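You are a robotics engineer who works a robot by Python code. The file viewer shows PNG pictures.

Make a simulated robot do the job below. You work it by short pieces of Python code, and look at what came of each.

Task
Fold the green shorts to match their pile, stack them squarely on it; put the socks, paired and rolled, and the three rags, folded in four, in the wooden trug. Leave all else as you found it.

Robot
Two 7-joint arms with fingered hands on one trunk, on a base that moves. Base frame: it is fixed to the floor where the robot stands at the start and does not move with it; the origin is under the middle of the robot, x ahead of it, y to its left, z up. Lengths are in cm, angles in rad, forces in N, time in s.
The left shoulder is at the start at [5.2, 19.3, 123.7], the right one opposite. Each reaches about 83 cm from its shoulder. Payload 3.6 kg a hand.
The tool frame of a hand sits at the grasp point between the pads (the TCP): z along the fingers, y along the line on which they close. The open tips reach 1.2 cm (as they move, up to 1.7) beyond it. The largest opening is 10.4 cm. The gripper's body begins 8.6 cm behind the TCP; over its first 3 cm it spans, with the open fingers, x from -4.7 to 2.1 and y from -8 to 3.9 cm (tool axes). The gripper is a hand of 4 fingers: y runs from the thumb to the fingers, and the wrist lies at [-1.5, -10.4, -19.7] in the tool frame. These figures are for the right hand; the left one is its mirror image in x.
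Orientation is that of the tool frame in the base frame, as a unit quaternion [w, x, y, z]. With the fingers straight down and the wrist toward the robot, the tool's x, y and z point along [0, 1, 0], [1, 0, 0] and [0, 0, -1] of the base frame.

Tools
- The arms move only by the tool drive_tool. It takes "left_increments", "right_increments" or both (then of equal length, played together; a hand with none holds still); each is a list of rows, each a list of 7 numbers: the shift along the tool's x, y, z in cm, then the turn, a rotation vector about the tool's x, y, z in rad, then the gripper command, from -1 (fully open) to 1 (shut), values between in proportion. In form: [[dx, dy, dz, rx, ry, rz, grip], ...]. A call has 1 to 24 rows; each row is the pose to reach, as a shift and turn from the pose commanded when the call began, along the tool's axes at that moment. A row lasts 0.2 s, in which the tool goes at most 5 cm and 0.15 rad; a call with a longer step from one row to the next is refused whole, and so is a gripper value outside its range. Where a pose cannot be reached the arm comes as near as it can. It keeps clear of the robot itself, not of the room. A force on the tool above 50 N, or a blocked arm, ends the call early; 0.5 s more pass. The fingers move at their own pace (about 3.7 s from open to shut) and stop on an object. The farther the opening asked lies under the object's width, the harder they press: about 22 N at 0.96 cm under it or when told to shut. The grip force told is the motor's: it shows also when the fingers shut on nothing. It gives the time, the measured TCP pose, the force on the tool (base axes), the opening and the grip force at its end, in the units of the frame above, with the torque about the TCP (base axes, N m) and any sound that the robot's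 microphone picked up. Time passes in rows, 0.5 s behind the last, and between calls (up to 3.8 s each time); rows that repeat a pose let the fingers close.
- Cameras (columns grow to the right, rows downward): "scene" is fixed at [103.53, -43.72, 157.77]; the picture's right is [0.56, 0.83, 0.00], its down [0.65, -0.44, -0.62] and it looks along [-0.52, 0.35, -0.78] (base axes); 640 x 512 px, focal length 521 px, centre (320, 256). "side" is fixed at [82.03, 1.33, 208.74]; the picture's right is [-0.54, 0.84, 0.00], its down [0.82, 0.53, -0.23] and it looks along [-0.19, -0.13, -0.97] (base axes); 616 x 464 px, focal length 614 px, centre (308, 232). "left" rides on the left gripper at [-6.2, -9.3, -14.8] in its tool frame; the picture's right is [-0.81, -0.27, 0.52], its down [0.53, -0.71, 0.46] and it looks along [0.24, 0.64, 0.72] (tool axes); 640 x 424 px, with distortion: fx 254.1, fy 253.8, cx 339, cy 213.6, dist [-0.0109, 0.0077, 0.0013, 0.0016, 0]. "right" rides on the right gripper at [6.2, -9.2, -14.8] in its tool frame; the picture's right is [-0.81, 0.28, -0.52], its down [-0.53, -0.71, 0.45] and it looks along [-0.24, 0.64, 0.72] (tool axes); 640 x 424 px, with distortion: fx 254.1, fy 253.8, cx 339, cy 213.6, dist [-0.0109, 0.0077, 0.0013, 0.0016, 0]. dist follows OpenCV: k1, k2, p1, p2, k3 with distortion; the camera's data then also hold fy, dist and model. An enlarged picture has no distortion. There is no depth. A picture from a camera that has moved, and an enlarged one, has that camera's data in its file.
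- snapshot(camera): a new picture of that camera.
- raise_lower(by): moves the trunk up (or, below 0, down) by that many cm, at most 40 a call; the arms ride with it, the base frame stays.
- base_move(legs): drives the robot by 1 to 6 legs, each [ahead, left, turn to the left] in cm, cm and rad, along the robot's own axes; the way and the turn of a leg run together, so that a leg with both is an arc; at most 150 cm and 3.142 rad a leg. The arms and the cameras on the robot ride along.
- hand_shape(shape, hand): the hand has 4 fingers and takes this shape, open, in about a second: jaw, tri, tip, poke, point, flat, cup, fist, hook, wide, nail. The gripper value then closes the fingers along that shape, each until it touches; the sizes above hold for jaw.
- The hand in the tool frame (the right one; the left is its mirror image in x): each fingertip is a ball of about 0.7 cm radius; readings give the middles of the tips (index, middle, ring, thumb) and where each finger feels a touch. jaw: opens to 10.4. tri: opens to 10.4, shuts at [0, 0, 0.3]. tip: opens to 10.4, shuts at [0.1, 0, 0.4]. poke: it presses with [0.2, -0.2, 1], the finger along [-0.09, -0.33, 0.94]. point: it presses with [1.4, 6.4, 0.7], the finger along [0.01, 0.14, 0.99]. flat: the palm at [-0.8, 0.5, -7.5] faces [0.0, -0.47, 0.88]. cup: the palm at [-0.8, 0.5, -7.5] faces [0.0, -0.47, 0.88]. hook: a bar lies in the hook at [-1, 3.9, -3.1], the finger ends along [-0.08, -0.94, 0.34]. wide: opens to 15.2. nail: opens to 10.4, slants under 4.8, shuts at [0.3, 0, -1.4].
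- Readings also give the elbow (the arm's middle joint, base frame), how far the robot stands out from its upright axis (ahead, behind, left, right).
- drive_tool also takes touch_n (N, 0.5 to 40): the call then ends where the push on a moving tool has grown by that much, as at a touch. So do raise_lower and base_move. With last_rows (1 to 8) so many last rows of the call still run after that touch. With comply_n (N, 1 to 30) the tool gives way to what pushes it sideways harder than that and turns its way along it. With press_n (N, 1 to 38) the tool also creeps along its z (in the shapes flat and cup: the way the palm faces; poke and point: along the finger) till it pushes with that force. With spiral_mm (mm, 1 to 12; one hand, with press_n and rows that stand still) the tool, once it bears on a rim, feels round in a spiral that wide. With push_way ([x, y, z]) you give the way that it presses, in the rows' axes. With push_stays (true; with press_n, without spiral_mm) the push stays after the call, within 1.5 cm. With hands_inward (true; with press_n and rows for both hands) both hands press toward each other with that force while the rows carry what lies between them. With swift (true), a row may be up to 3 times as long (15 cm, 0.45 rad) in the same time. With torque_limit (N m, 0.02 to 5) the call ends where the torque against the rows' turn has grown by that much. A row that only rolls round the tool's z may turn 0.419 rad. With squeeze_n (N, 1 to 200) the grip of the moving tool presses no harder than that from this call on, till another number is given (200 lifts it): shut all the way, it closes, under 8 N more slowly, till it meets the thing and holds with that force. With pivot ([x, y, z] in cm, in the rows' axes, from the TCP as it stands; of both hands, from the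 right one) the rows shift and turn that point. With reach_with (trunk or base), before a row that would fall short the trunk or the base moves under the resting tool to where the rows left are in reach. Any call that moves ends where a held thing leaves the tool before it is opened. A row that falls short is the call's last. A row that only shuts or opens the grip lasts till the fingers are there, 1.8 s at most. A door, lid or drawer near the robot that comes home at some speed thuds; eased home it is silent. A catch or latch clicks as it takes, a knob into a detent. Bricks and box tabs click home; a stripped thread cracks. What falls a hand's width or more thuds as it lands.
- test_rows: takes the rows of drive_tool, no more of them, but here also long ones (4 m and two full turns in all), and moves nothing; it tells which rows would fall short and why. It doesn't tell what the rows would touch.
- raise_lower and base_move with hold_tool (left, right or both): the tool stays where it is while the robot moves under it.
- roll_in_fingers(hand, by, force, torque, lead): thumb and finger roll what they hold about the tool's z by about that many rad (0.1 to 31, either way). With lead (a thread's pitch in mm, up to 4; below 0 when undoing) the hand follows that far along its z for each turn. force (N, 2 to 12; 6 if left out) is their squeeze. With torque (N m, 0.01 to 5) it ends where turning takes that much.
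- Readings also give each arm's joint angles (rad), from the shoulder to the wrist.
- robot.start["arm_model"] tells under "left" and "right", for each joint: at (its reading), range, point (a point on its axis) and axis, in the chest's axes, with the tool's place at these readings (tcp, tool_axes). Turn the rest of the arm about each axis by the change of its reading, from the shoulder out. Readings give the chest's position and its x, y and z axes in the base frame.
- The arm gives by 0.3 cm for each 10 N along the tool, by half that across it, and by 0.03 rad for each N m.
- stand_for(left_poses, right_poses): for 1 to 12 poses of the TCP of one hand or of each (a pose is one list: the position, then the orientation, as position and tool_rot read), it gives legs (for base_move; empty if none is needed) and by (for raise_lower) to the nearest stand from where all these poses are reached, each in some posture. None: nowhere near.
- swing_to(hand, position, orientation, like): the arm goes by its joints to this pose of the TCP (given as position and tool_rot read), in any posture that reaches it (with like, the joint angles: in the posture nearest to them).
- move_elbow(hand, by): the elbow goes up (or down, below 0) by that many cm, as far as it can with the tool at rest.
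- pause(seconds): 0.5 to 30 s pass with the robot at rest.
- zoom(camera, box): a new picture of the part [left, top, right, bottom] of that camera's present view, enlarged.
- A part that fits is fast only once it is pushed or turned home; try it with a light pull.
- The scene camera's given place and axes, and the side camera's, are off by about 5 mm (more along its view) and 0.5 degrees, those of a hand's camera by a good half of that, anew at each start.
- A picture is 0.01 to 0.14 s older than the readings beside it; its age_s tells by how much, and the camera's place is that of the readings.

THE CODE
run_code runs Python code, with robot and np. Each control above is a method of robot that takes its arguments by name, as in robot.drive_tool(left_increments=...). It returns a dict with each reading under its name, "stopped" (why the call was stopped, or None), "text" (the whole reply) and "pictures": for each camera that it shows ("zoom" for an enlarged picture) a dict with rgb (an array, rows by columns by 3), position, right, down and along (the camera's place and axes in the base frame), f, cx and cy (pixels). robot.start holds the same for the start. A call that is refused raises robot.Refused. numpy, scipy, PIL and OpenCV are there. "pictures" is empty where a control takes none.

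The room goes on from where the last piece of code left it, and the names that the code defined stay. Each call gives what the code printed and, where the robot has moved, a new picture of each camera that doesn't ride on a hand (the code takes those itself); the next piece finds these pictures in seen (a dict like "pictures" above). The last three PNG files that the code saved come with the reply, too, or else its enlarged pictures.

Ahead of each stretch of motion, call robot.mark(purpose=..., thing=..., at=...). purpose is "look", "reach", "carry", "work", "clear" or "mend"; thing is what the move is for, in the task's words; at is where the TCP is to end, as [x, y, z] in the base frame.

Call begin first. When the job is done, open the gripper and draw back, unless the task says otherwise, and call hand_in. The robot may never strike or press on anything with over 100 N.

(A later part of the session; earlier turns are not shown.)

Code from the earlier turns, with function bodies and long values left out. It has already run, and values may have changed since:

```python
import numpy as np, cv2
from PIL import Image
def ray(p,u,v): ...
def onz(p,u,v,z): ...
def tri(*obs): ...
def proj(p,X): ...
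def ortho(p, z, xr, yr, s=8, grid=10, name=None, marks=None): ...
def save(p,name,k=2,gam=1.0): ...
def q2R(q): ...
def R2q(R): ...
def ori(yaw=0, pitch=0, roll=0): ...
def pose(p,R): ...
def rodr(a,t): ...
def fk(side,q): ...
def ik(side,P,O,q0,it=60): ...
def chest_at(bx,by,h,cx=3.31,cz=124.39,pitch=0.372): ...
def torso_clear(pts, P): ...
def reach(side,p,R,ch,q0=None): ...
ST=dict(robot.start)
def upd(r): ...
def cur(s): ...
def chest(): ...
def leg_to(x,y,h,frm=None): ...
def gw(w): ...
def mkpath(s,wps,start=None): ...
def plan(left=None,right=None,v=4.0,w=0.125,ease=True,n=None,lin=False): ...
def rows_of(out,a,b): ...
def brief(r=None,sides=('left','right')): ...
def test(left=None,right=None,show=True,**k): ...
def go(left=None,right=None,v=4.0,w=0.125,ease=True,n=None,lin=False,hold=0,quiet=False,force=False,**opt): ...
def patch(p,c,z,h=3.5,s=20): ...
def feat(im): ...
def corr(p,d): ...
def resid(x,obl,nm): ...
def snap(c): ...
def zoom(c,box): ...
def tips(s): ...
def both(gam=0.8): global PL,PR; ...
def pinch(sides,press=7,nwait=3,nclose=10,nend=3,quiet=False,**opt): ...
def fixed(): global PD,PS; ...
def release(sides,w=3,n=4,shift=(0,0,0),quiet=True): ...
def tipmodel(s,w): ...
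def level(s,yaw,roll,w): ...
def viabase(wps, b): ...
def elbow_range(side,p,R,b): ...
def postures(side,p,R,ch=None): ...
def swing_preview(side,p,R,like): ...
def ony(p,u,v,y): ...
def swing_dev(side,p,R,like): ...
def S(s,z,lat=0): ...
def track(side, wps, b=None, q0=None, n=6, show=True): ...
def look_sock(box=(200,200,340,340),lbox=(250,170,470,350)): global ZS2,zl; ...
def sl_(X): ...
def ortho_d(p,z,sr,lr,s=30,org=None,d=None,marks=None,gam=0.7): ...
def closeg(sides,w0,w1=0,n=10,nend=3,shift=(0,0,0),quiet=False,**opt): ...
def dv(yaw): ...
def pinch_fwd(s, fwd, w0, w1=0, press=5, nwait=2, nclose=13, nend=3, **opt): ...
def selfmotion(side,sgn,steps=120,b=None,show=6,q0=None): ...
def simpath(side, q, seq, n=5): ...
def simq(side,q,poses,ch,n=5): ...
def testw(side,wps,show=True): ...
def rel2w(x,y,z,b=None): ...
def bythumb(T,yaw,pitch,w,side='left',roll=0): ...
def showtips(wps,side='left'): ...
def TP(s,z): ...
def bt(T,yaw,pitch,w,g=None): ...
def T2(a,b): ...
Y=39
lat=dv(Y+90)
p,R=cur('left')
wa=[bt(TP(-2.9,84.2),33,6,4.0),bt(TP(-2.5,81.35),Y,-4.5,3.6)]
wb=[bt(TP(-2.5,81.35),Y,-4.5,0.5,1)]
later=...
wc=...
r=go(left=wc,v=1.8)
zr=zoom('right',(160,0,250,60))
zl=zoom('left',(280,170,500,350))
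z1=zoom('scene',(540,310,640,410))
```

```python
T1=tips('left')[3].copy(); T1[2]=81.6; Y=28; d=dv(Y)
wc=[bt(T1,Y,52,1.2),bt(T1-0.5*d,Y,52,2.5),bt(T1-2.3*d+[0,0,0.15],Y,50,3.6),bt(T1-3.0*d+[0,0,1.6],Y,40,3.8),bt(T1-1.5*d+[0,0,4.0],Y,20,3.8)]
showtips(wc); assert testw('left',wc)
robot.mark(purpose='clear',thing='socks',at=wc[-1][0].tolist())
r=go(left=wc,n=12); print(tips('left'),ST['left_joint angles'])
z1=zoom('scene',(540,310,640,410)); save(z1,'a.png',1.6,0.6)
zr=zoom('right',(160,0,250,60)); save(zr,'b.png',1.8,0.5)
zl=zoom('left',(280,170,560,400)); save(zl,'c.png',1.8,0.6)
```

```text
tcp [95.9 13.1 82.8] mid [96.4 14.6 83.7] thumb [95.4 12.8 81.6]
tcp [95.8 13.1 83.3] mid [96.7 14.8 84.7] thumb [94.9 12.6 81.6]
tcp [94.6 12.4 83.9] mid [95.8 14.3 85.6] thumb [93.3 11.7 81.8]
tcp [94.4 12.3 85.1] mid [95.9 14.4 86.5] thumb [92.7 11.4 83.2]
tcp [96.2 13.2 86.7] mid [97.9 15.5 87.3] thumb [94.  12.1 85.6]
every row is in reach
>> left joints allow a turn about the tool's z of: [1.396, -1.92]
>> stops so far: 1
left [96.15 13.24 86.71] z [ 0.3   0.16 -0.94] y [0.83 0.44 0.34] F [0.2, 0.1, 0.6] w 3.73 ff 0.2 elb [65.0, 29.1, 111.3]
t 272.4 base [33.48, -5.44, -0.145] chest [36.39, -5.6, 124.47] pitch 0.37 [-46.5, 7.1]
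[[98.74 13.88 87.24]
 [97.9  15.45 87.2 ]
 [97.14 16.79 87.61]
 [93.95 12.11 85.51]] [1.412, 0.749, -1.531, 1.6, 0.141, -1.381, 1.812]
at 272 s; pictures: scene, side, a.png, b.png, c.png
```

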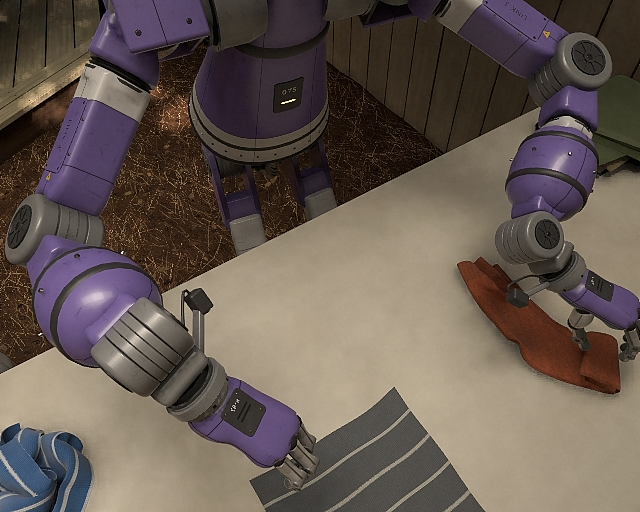

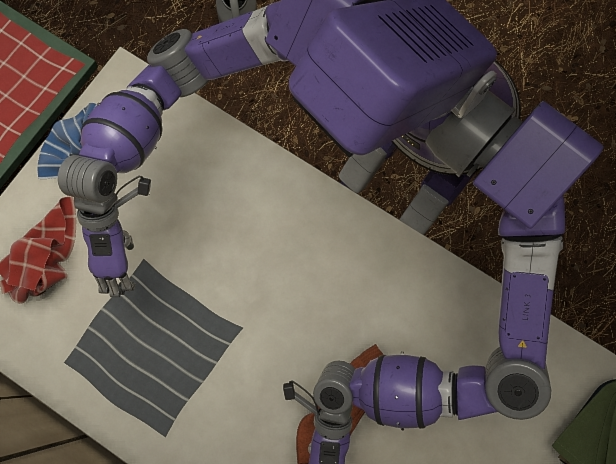

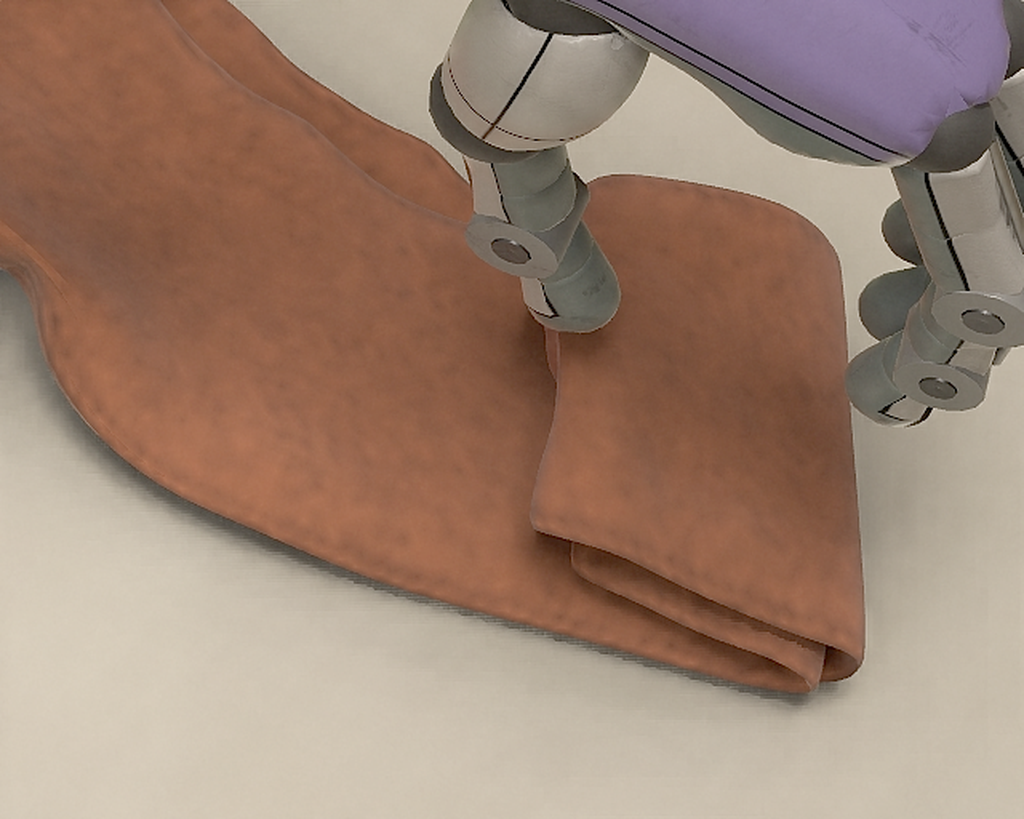

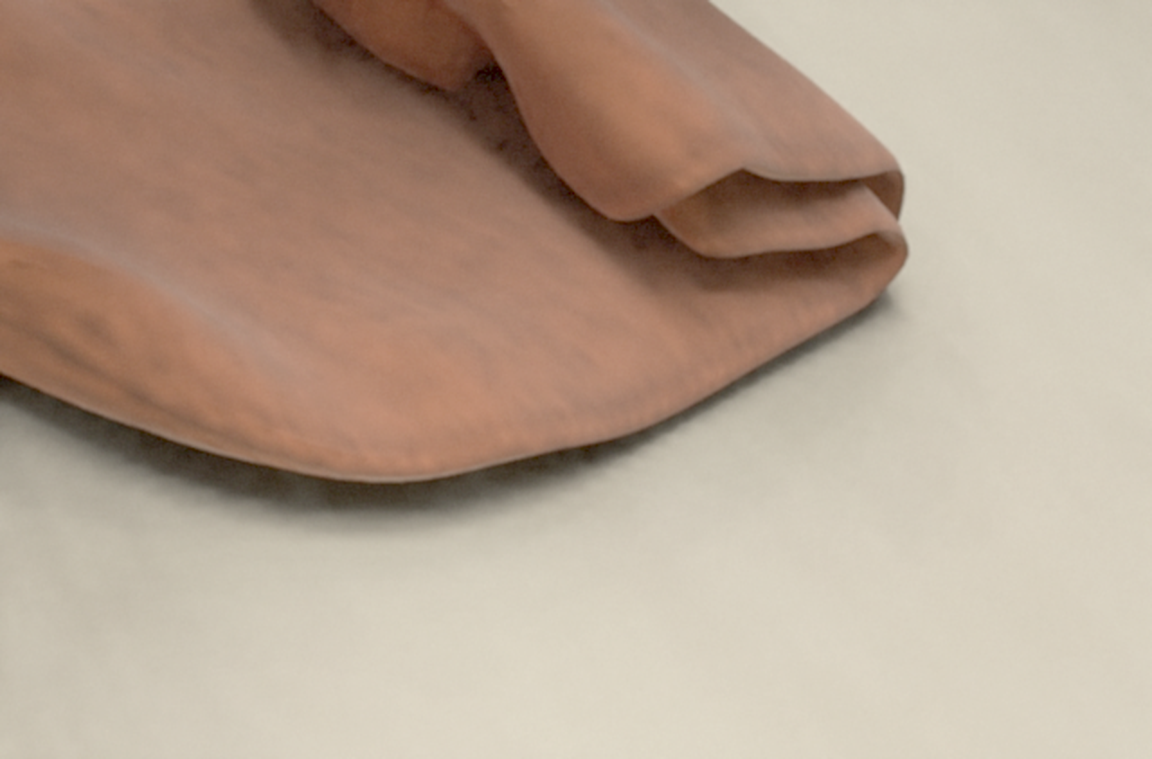

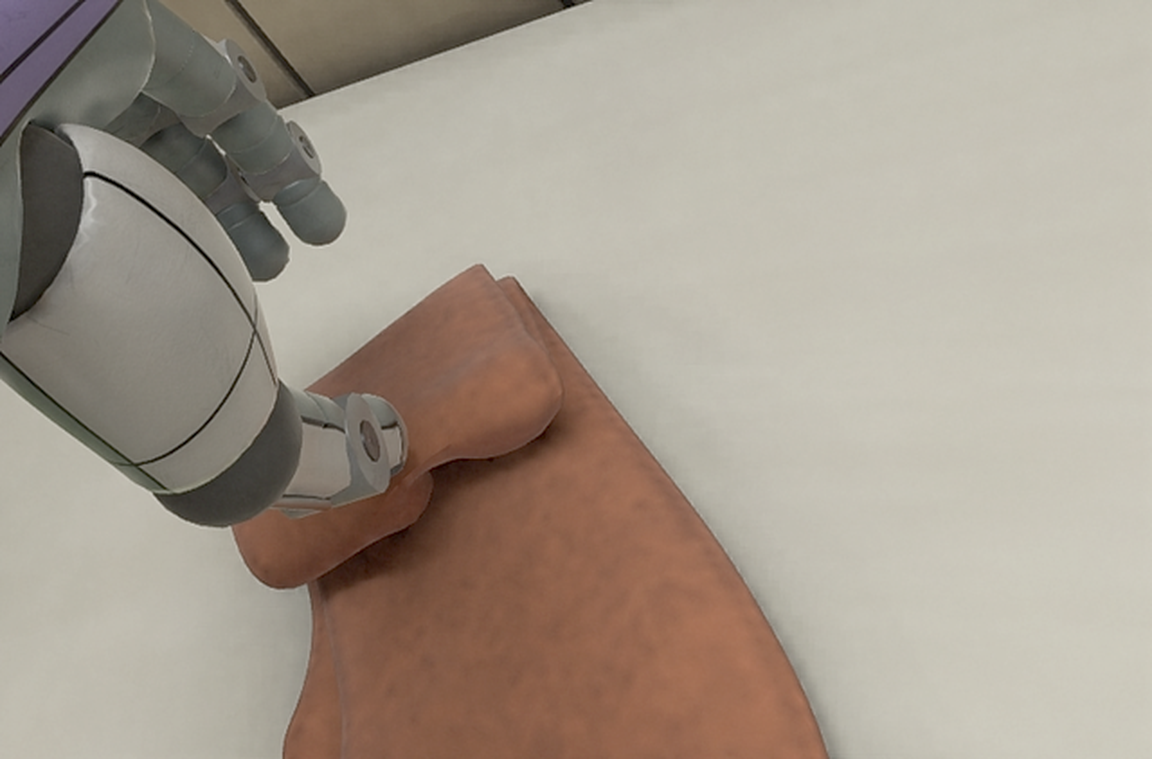

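```python
print('far-right',tri((z1,862/1.6,655/1.6),(zl,481/1.8,266/1.8)))
for z in (80.8,81.3,82): print(z,[onz(z1,u/1.6,v/1.6,z).round(1)[:2].tolist() for u,v in [(863,665),(850,440),(838,255),(533,520),(550,370),(590,185)]],[onz(zl,u/1.8,v/1.8,z).round(1)[:2].tolist() for u,v in [(481,266),(310,387),(540,437),(290,587)]])
im1=ortho(z1,81.3,(84,106),(2,24),s=30,grid=2); im2=ortho(zl,81.3,(84,106),(2,24),s=30,grid=2); Image.fromarray(np.hstack([im1,im2])).save('c.png')
```

```text
far-right (array([101.57,  13.42,  81.38]), [0.15, 0.15])
80.8 [[101.7, 13.9], [98.6, 17.7], [95.9, 21.0], [96.2, 11.1], [94.3, 14.0], [92.0, 18.2]] [[102.0, 13.7], [98.3, 18.9], [96.5, 11.0], [92.5, 17.2]]
81.3 [[101.7, 13.5], [98.6, 17.3], [95.9, 20.6], [96.3, 10.8], [94.4, 13.7], [92.1, 17.8]] [[101.6, 13.3], [97.9, 18.3], [96.2, 10.7], [92.4, 16.7]]
82 [[101.7, 13.0], [98.7, 16.7], [96.0, 20.0], [96.3, 10.3], [94.4, 13.1], [92.2, 17.2]] [[100.9, 12.8], [97.5, 17.6], [95.8, 10.3], [92.1, 16.1]]
at 272 s; pictures: c.png
```

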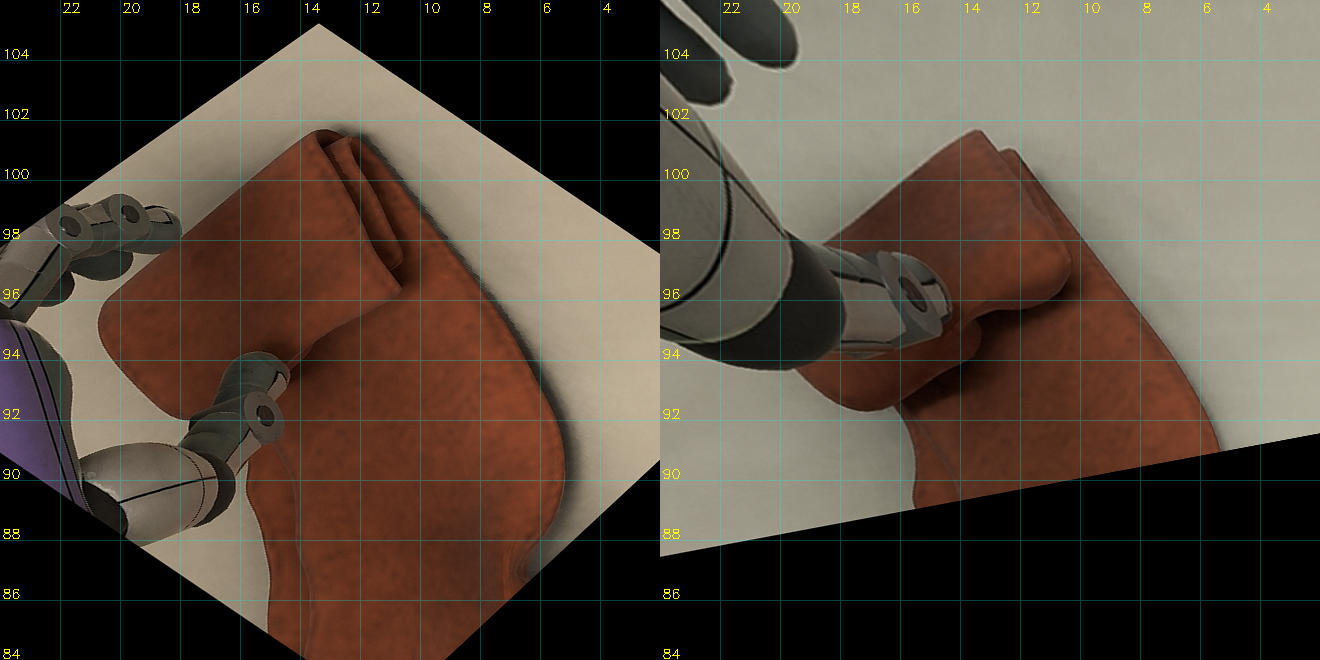

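```python
def flip_plan(F,Yf,N,Yn,stub=2.4,zt=81.5,lift=84.8,zend=82.2,off=0.5,w0=3.6):
    # F far edge centre, Yf its normal; N where the thumb tip ends, Yn yaw there
    df=dv(Yf); F=np.array([*F,0.])-off*dv(Yf+90); N=np.array([*N,0.])-off*dv(Yn+90); T0=F-stub*df; Z=lambda z:np.array([0,0,z])
    pit=np.degrees(np.arcsin((80.8-zt+0.17)/(w0+1.5)))
    wa=[bt(T0-0.4*df+Z(zt+2.8),Yf-2,pit+8,w0+0.2),bt(T0+Z(zt),Yf,pit,w0)]
    wb=[bt(T0+Z(zt),Yf,pit,0.5,1)]
    f=lambda t:(T0+(N-T0)*t, Yf+(Yn-Yf)*t)
    wc=[bt(f(0.12)[0]+Z(lift-0.5),f(0.12)[1],14,0.5,1),bt(f(0.42)[0]+Z(lift),f(0.42)[1],36,0.5,1),bt(f(0.75)[0]+Z(zend+0.9),f(0.75)[1],49,0.5,1),bt(N+Z(zend),Yn,52,0.5,1)]
    return wa,wb,wc
def flip_run(wa,wb,wc,zb=(140,0,250,73),sb=(500,290,640,420)):
    global zr,zl,z1
    assert testw('left',wa+wb+wc)
    robot.mark(purpose='reach',thing='socks',at=wa[-1][0].tolist())
    r=go(left=wa,v=2.5,quiet=True); print('F',ST['left_wrist_force'])
    robot.mark(purpose='work',thing='socks',at=wc[-1][0].tolist())
    r=go(left=wb,n=8,ease=False,lin=True,hold=2,squeeze_n=8,quiet=True); print('F',ST['left_wrist_force'],ST['left_grip_width'],ST['left_finger_force'])
    zr=zoom('right',zb); save(zr,'a.png',1.8,0.5)
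    r=go(left=wc,v=1.8); print(tips('left'))
    zr=zoom('right',zb); save(zr,'b.png',1.8,0.5)
    z1=zoom('scene',sb); save(z1,'c.png',1.6,0.6)
wa,wb,wc=flip_plan((99.0,16.8),37,(88.7,11.1),20)
showtips(wa+wb+wc)
flip_run(wa,wb,wc)
```

```text
tcp [99.2 16.2 84.6] mid [100.8  18.7  84.3] thumb [97.1 14.7 84.3]
tcp [99.4 16.5 81.5] mid [100.7  18.9  80.8] thumb [97.4 15.  81.5]
tcp [98.2 15.6 81.7] mid [98.1 16.9 81.2] thumb [97.6 15.1 81.5]
tcp [97.1 15.  84.8] mid [97.1 16.3 84.6] thumb [96.6 14.6 84.4]
tcp [94.4 13.5 85.6] mid [94.5 14.8 85.7] thumb [94.  13.2 84.9]
tcp [91.4 11.9 84. ] mid [91.7 13.2 84.4] thumb [91.2 11.8 83.3]
tcp [89.2 10.8 83.2] mid [89.6 12.1 83.5] thumb [89.  10.7 82.4]
every row is in reach
F [0.4, 0.8, 3.2]
F [1.3, 1.7, 6.5] 0.0 8.6
>> left joints allow a turn about the tool's z of: [2.269, -2.443]
>> stops so far: 1
left [89.04 10.87 82.83] z [ 0.74  0.27 -0.62] y [0.58 0.2  0.79] F [1.2, 0.5, 0.5] w 0.0 ff 8.4 elb [62.6, 26.4, 105.3]
t 279.4 base [33.48, -5.44, -0.145] chest [36.38, -5.6, 124.51] pitch 0.37 [-46.5, 7.1]
[[89.21 10.41 82.48]
 [89.01 12.05 82.7 ]
 [88.16 13.56 82.86]
 [88.68 10.82 81.92]]
at 280 s; pictures: scene, side, a.png, b.png, c.png
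```

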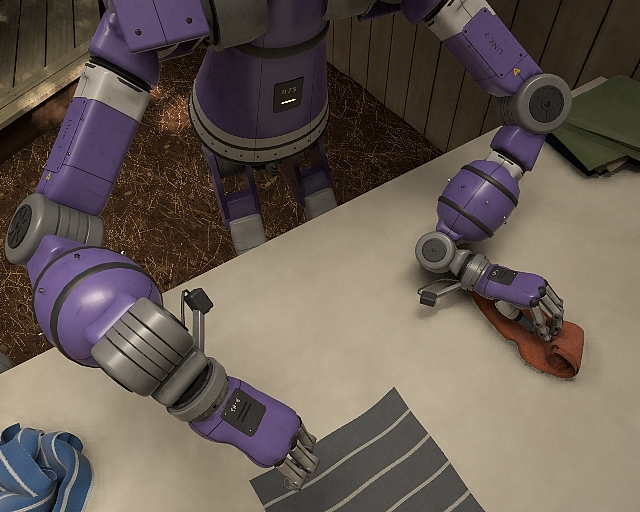

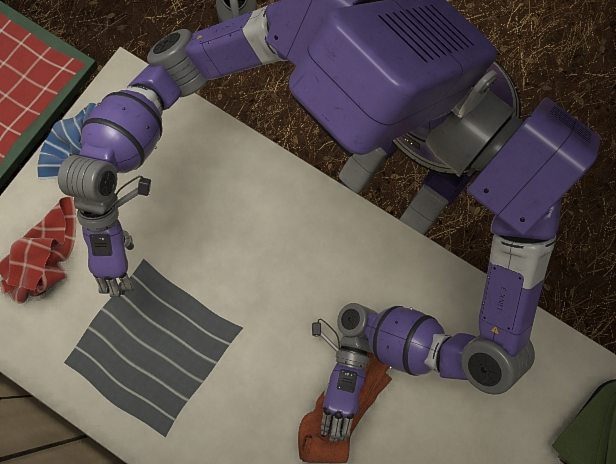

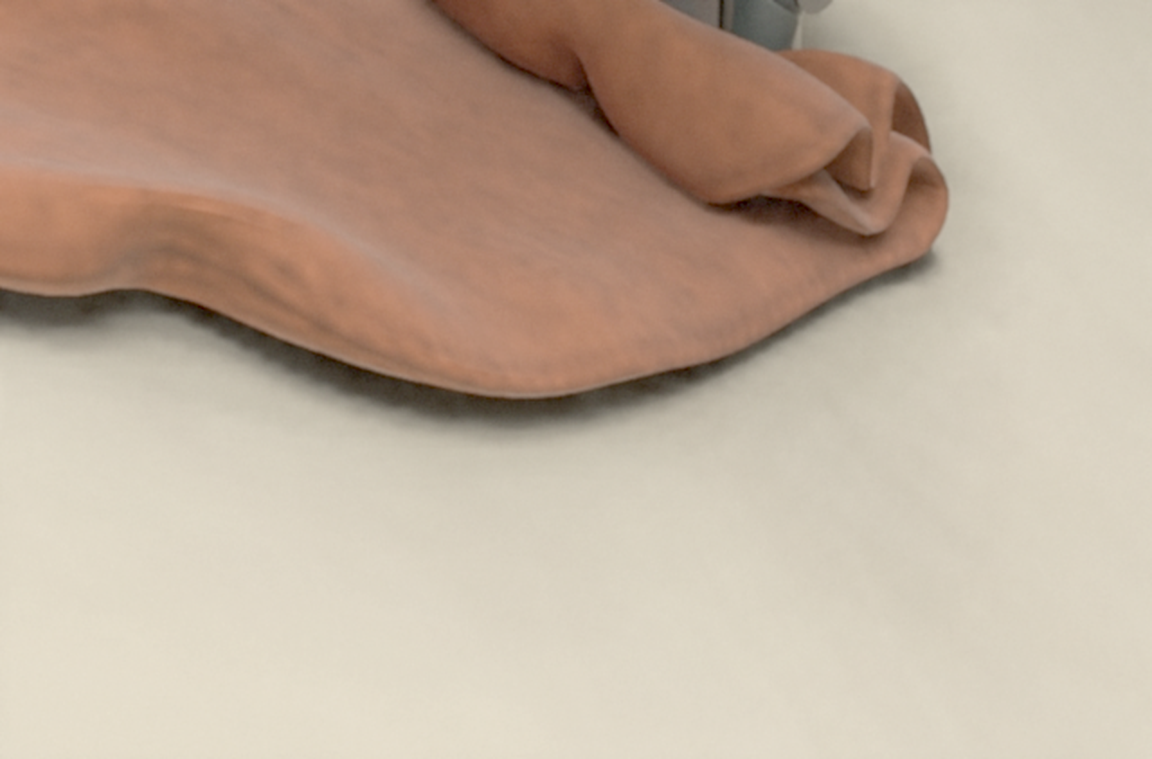

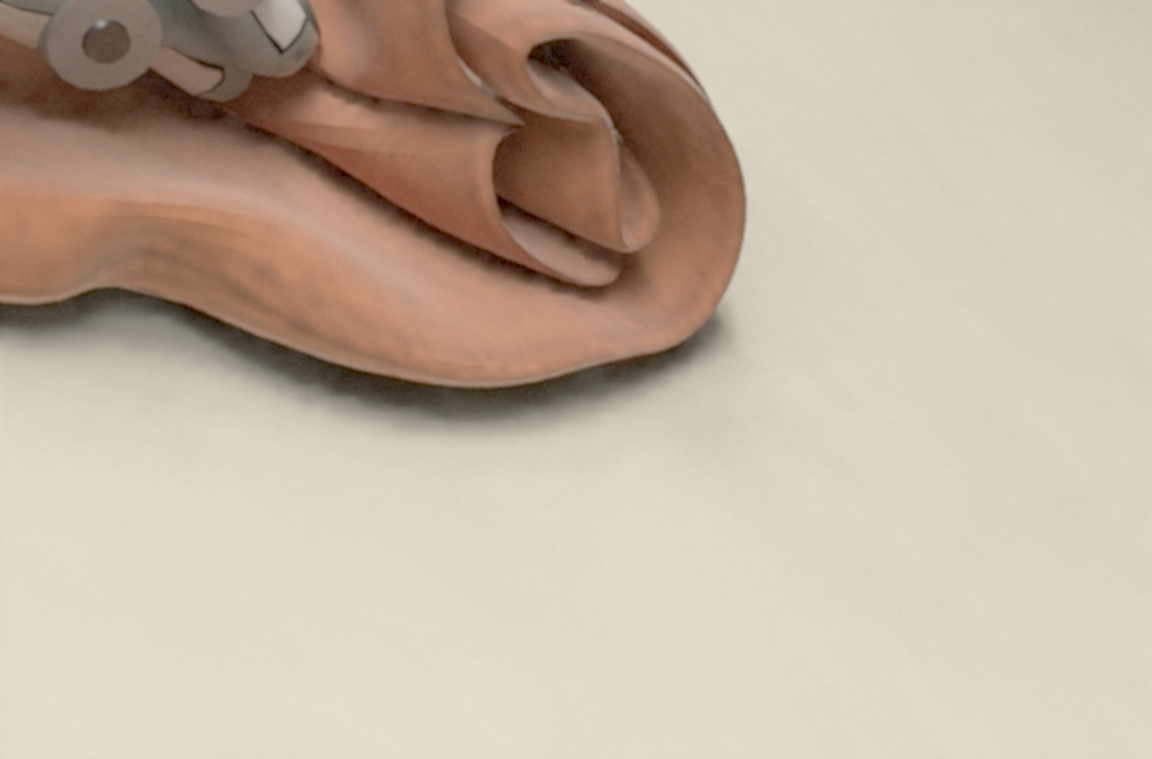

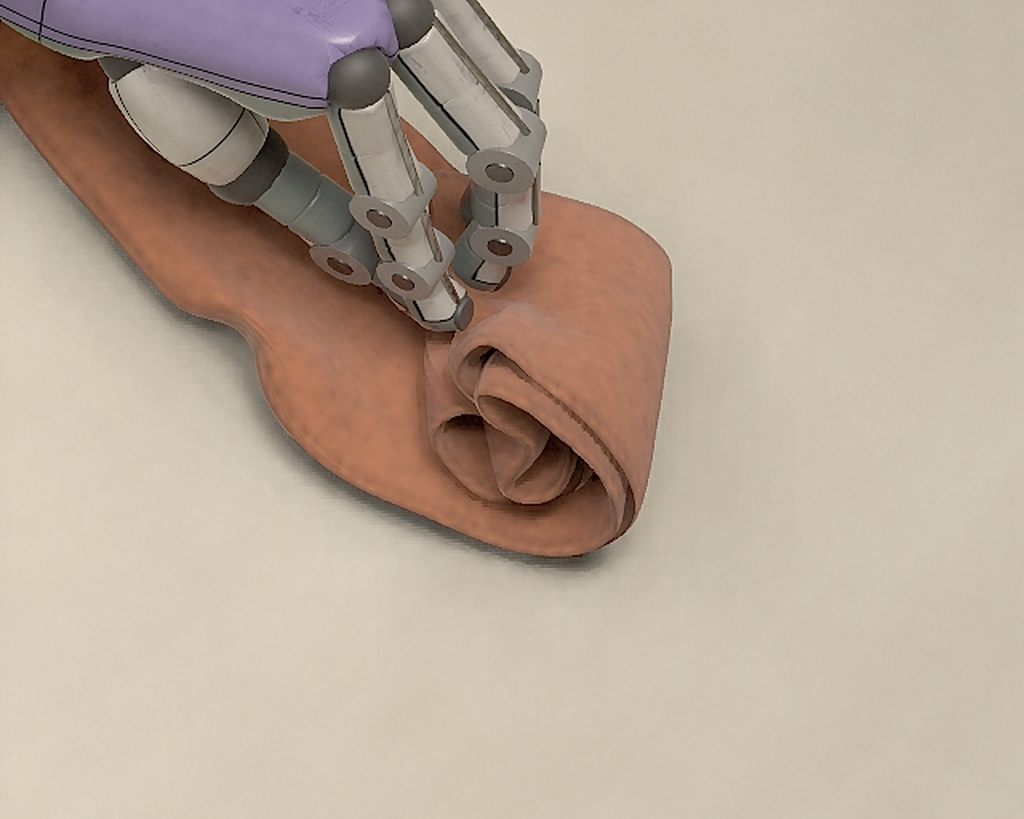

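```python
def flip_release(Yn,more=0.0,zT=81.7,zb=(140,0,250,73),sb=(500,290,640,420)):
    global zr,zl,z1
    d=dv(Yn); T1=tips('left')[3].copy()-more*d; T1[2]=zT
    wc=([bt(T1,Yn,52,0.3,1)] if more else [])+[bt(T1,Yn,52,1.4),bt(T1-0.5*d,Yn,52,2.6),bt(T1-2.3*d+[0,0,0.2],Yn,50,3.6),bt(T1-2.8*d+[0,0,2.0],Yn,40,3.9),bt(T1-1.5*d+[0,0,4.8],Yn,20,3.9)]
    assert testw('left',wc)
    robot.mark(purpose='clear',thing='socks',at=wc[-1][0].tolist())
    r=go(left=wc,n=12+(2 if more else 0)); print(tips('left'))
    z1=zoom('scene',sb); save(z1,'a.png',1.6,0.6)
    zr=zoom('right',zb); save(zr,'b.png',1.8,0.5)
    zl=zoom('left',(280,170,560,400)); save(zl,'c.png',1.8,0.6)
flip_release(19,more=1.0,zT=81.9,zb=(130,0,240,73))
```

```text
every row is in reach
>> left joints allow a turn about the tool's z of: [1.571, -1.396]
>> stops so far: 1
left [88.69 10.77 87.87] z [ 0.33  0.11 -0.94] y [0.89 0.31 0.34] F [0.5, 0.4, 0.3] w 3.69 ff 0.0 elb [63.1, 32.4, 112.6]
t 282.7 base [33.48, -5.44, -0.145] chest [36.37, -5.59, 124.54] pitch 0.369 [-46.5, 7.1]
[[91.37 11.01 88.39]
 [90.74 12.66 88.36]
 [90.2  14.22 88.7 ]
 [86.38  9.92 86.67]]
at 283 s; pictures: scene, side, a.png, b.png, c.png
```

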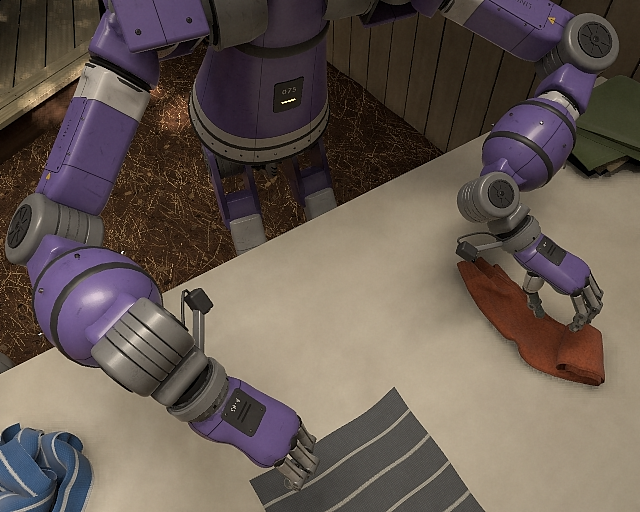

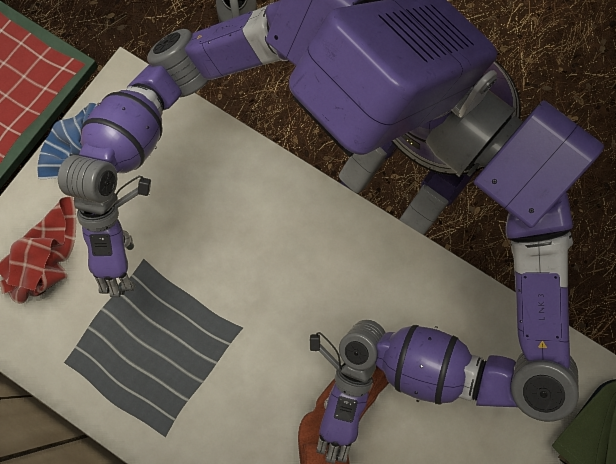

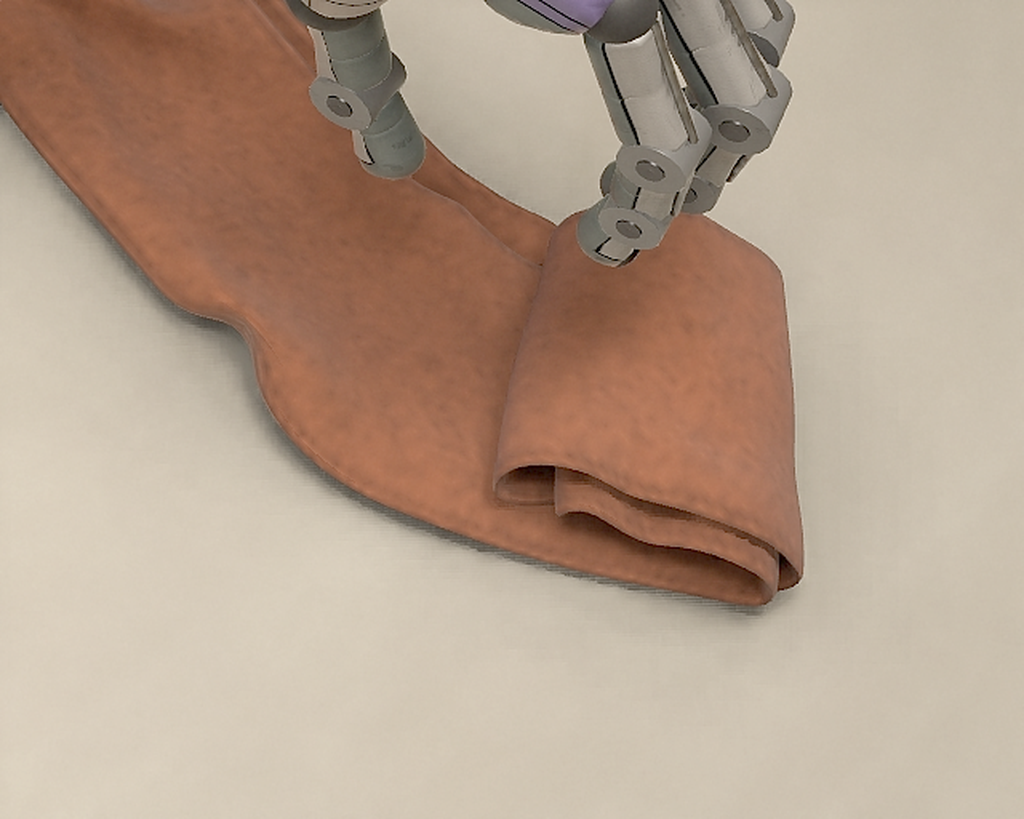

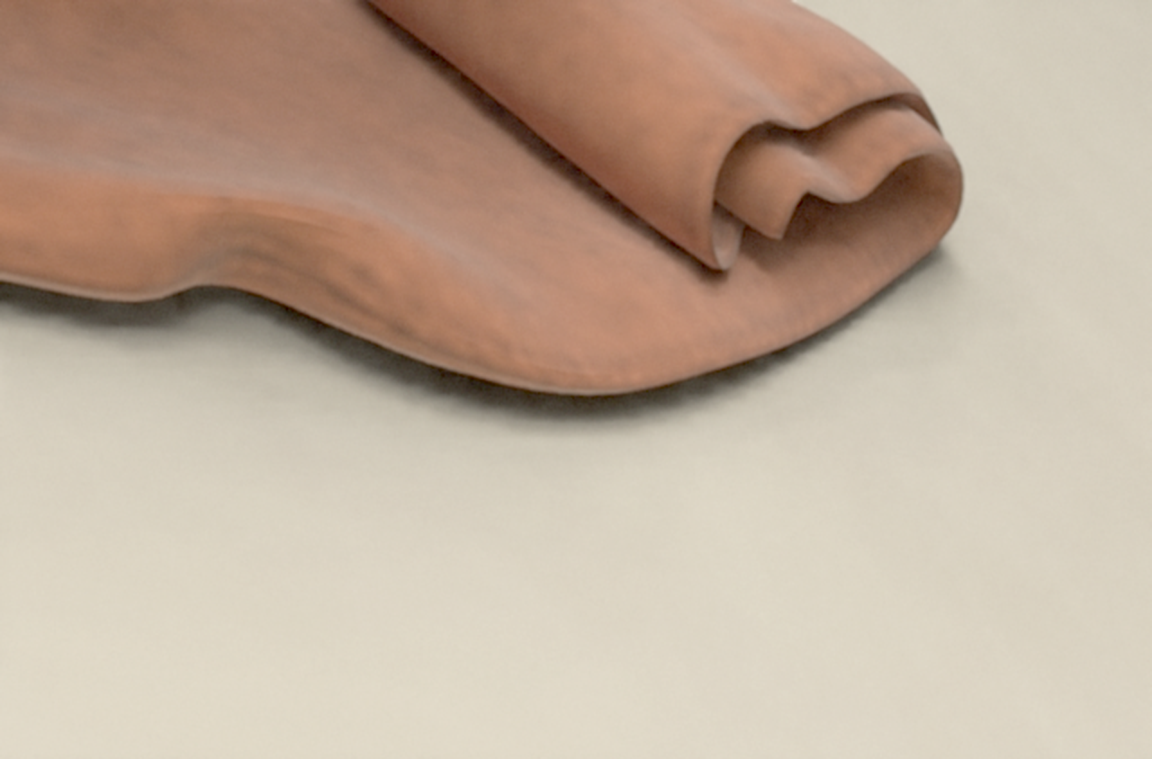

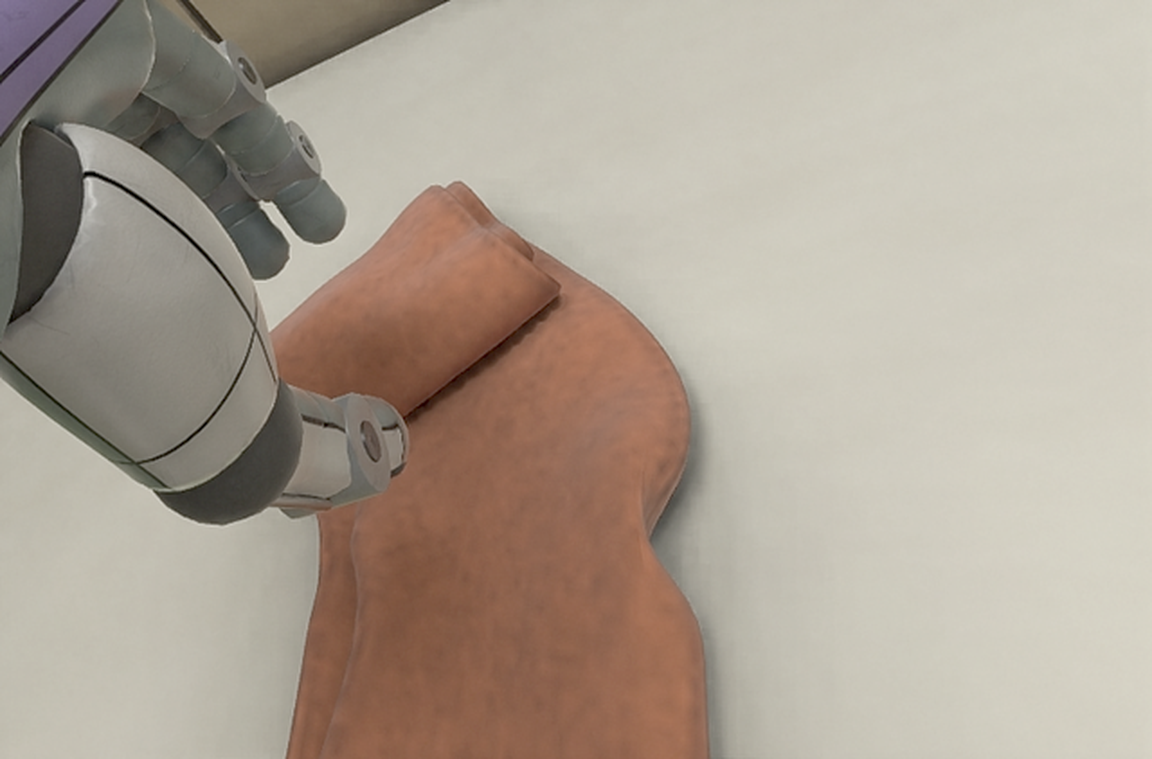

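```python
print('far-right',tri((z1,795/1.6,565/1.6),(zl,437/1.8,187/1.8)),'near-right',tri((z1,494/1.6,490/1.6),(zl,560/1.8,290/1.8)))
for z in (80.8,81.3,82): print(z,[onz(z1,u/1.6,v/1.6,z).round(1)[:2].tolist() for u,v in [(803,575),(793,420),(783,275),(494,490),(517,360),(550,240)]])
im1=ortho(z1,81.3,(82,104),(0,22),s=30,grid=2); im2=ortho(zl,81.3,(82,104),(0,22),s=30,grid=2); Image.fromarray(np.hstack([im1,im2])).save('c.png')
```

```text
far-right (array([99.07, 12.41, 81.84]), [0.13, 0.13]) near-right (array([93.47,  8.22, 81.37]), [0.09, 0.09])
80.8 [[99.3, 13.3], [96.4, 16.7], [93.5, 20.0], [93.4, 8.7], [91.2, 12.2], [89.3, 15.8]]
81.3 [[99.3, 12.9], [96.4, 16.3], [93.6, 19.6], [93.5, 8.4], [91.3, 11.8], [89.4, 15.4]]
82 [[99.4, 12.4], [96.5, 15.7], [93.7, 19.0], [93.6, 7.9], [91.4, 11.3], [89.6, 14.8]]
at 283 s; pictures: c.png
```

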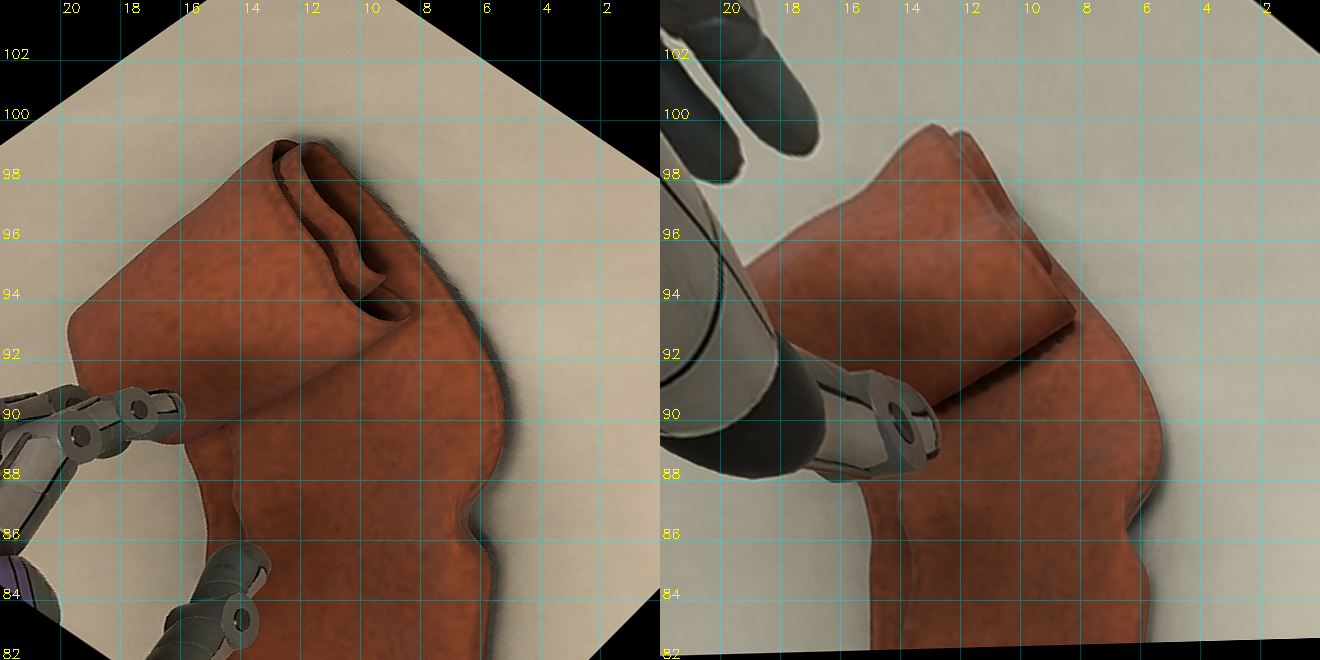

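```python
def flip_plan(F,Yf,N,Yn,stub=3.7,zt=81.7,lift=85.2,zend=82.3,off=0.6,w0=None):
    w0=w0 or stub+0.3
    df=dv(Yf); F=np.array([*F,0.])-off*dv(Yf+90); N=np.array([*N,0.])-off*dv(Yn+90); T0=F-stub*df; Z=lambda z:np.array([0,0,z])
    pit=lambda w,zf=80.8:np.degrees(np.arcsin((zf-zt+0.17)/(w+1.5)))
    wa=[bt(T0-0.6*df+Z(zt+3.6),Yf-3,pit(w0)+10,w0+0.3),bt(T0+Z(zt),Yf,pit(w0),w0)]
    wb=[bt(T0+Z(zt),Yf,pit(w0*0.55),w0*0.55),bt(T0+Z(zt),Yf,max(pit(1.2,80.85),-20),1.2,1)]
    f=lambda t:(T0+(N-T0)*t, Yf+(Yn-Yf)*t)
    wc=[bt(f(0.1)[0]+Z(lift-0.7),f(0.1)[1],6,1.0,1),bt(f(0.38)[0]+Z(lift),f(0.38)[1],33,1.0,1),bt(f(0.7)[0]+Z(zend+0.9),f(0.7)[1],49,1.0,1),bt(N+Z(zend),Yn,52,1.0,1)]
    return wa,wb,wc
def flip_grip(wa,wb,wc,zb=(130,0,240,73),sb=(500,290,640,420),sq=20):
    global zr,zl,z1
    assert testw('left',wa+wb+wc)
    robot.mark(purpose='reach',thing='socks',at=wa[-1][0].tolist())
    r=go(left=wa,v=2.5,quiet=True); print('F',ST['left_wrist_force'])
    robot.mark(purpose='work',thing='socks',at=wc[-1][0].tolist())
    r=go(left=wb,n=9,ease=False,lin=True,hold=2,squeeze_n=sq,quiet=True); print('F',ST['left_wrist_force'],ST['left_grip_width'],ST['left_finger_force'],tips('left'))
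    zr=zoom('right',zb); save(zr,'b.png',1.8,0.5)
    z1=zoom('scene',sb); save(z1,'c.png',1.6,0.6)
    zl=zoom('left',(280,170,500,350)); save(zl,'a.png',1.8,0.5)
wa,wb,wc=flip_plan((96.5,15.8),36,(83.4,10.7),9)
showtips(wa+wb+wc)
flip_grip(wa,wb,wc)
```

```text
tcp [95.8 14.4 85.7] mid [97.6 16.9 85.4] thumb [93.4 12.8 85.3]
tcp [96.1 14.8 81.6] mid [97.6 17.2 80.8] thumb [93.9 13.1 81.7]
tcp [95.4 14.2 81.6] mid [96.1 16.2 80.8] thumb [93.9 13.1 81.7]
tcp [95.  13.9 81.6] mid [94.8 15.2 81.1] thumb [94.3 13.5 81.5]
tcp [93.8 13.5 84.9] mid [93.9 14.9 84.6] thumb [93.2 13.1 84.5]
tcp [90.7 12.4 86.1] mid [91.  13.8 86.2] thumb [90.3 12.2 85.5]
tcp [87.2 11.2 84.3] mid [87.6 12.5 84.6] thumb [86.9 11.1 83.6]
tcp [84.  10.2 83.5] mid [84.6 11.4 83.8] thumb [83.8 10.2 82.7]
every row is in reach
F [0.1, 0.7, 4.5]
F [1.4, 1.1, 5.2] 1.01 19.8 [[96.13 14.24 81.01]
 [95.21 15.5  81.04]
 [93.99 16.65 81.4 ]
 [94.48 13.62 81.72]]
at 287 s; pictures: scene, side, b.png, c.png, a.png
```

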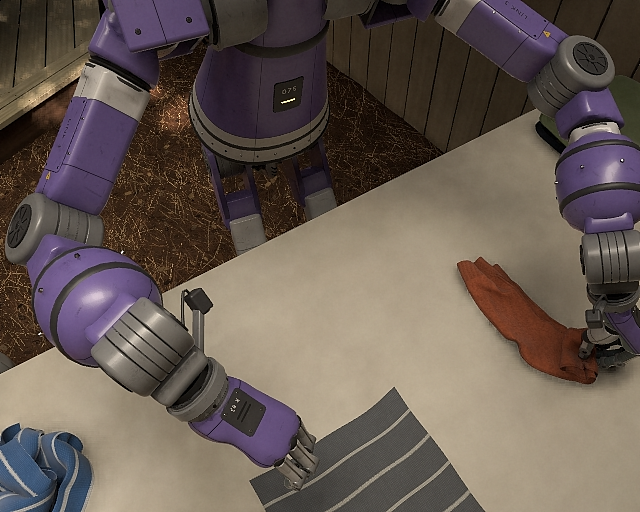

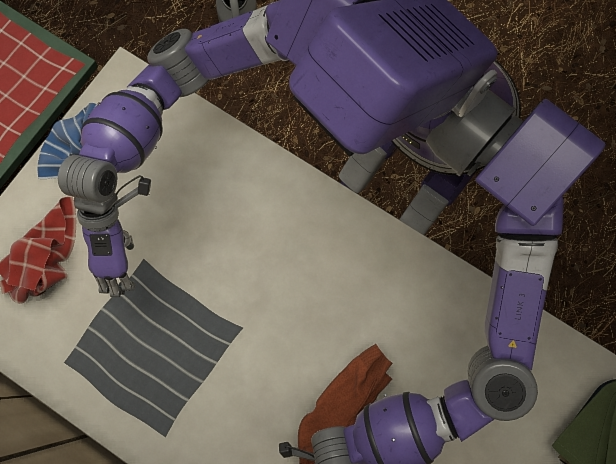

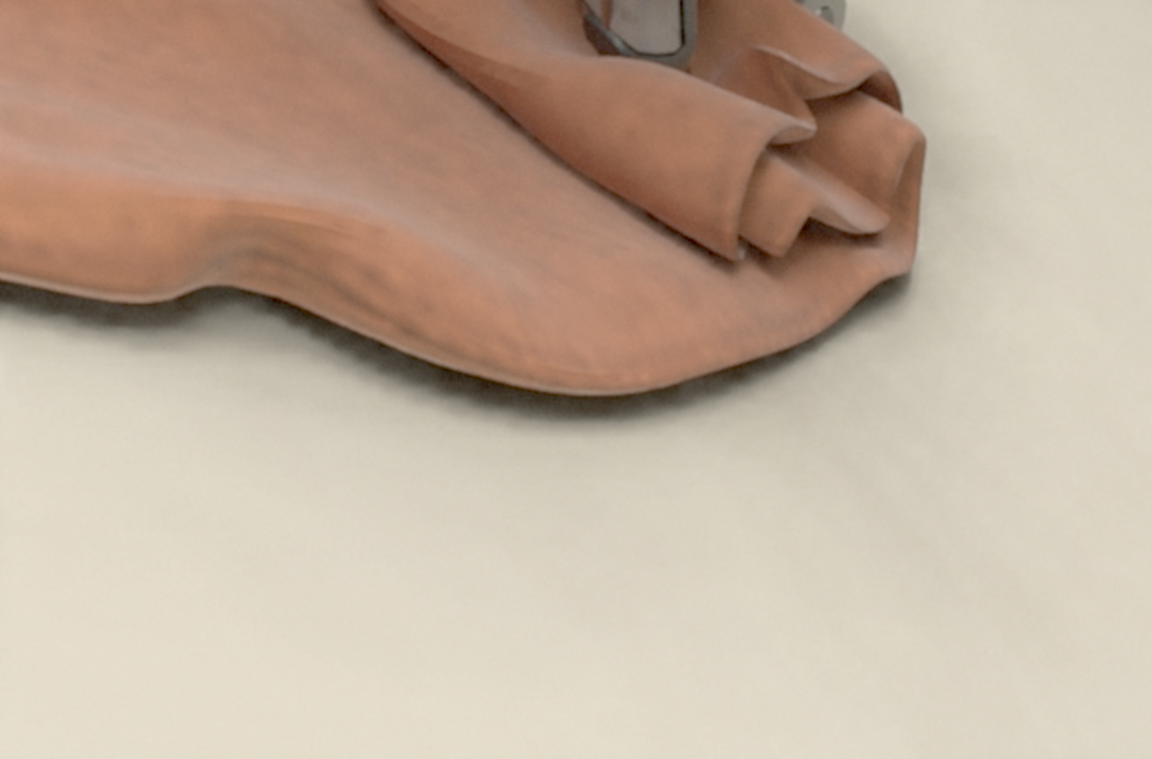

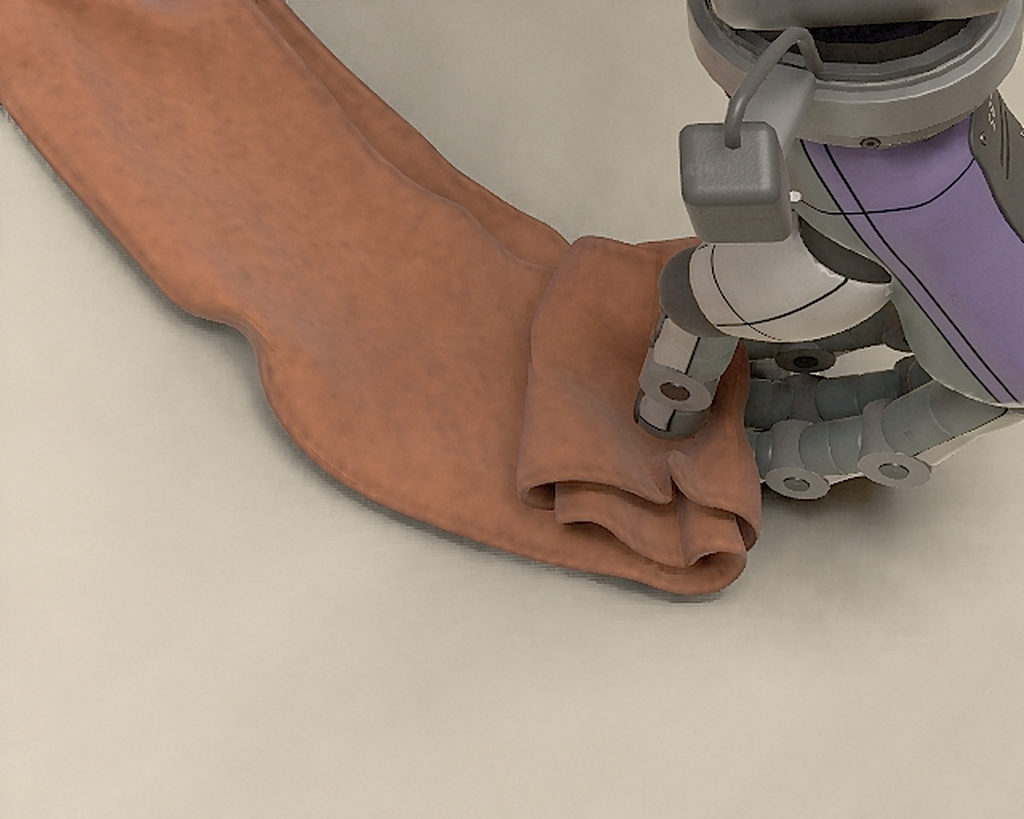

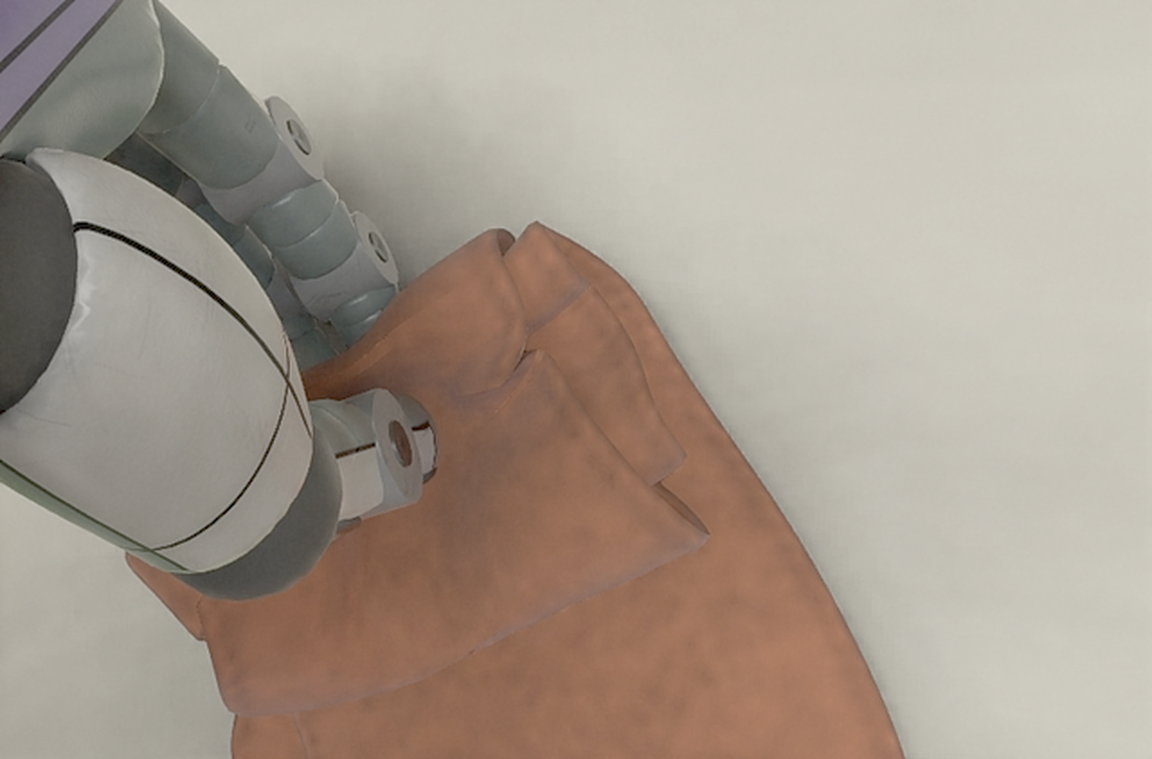

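```python
_,_,wc=flip_plan((97.1,16.2),36,(83.4,10.7),9,lift=85.9)
r=go(left=wc,v=1.9); print(tips('left'))
zr=zoom('right',(110,0,220,73)); save(zr,'b.png',1.8,0.5)
z1=zoom('scene',(480,270,620,400)); save(z1,'c.png',1.6,0.6)
zl=zoom('left',(280,170,500,350)); save(zl,'a.png',1.8,0.5)
```

```text
>> left joints allow a turn about the tool's z of: [5.585, -2.967]
>> stops so far: 1
left [83.91 10.22 83.37] z [ 0.78  0.12 -0.62] y [0.61 0.09 0.79] F [0.6, 0.4, 0.1] w 0.32 ff 19.7 elb [61.5, 29.7, 106.9]
t 290.4 base [33.48, -5.44, -0.145] chest [36.37, -5.59, 124.54] pitch 0.369 [-46.5, 7.1]
[[85.17  9.51 83.9 ]
 [84.62 11.4  83.91]
 [83.77 12.81 83.55]
 [83.68  9.95 82.73]]
at 290 s; pictures: scene, side, b.png, c.png, a.png
```

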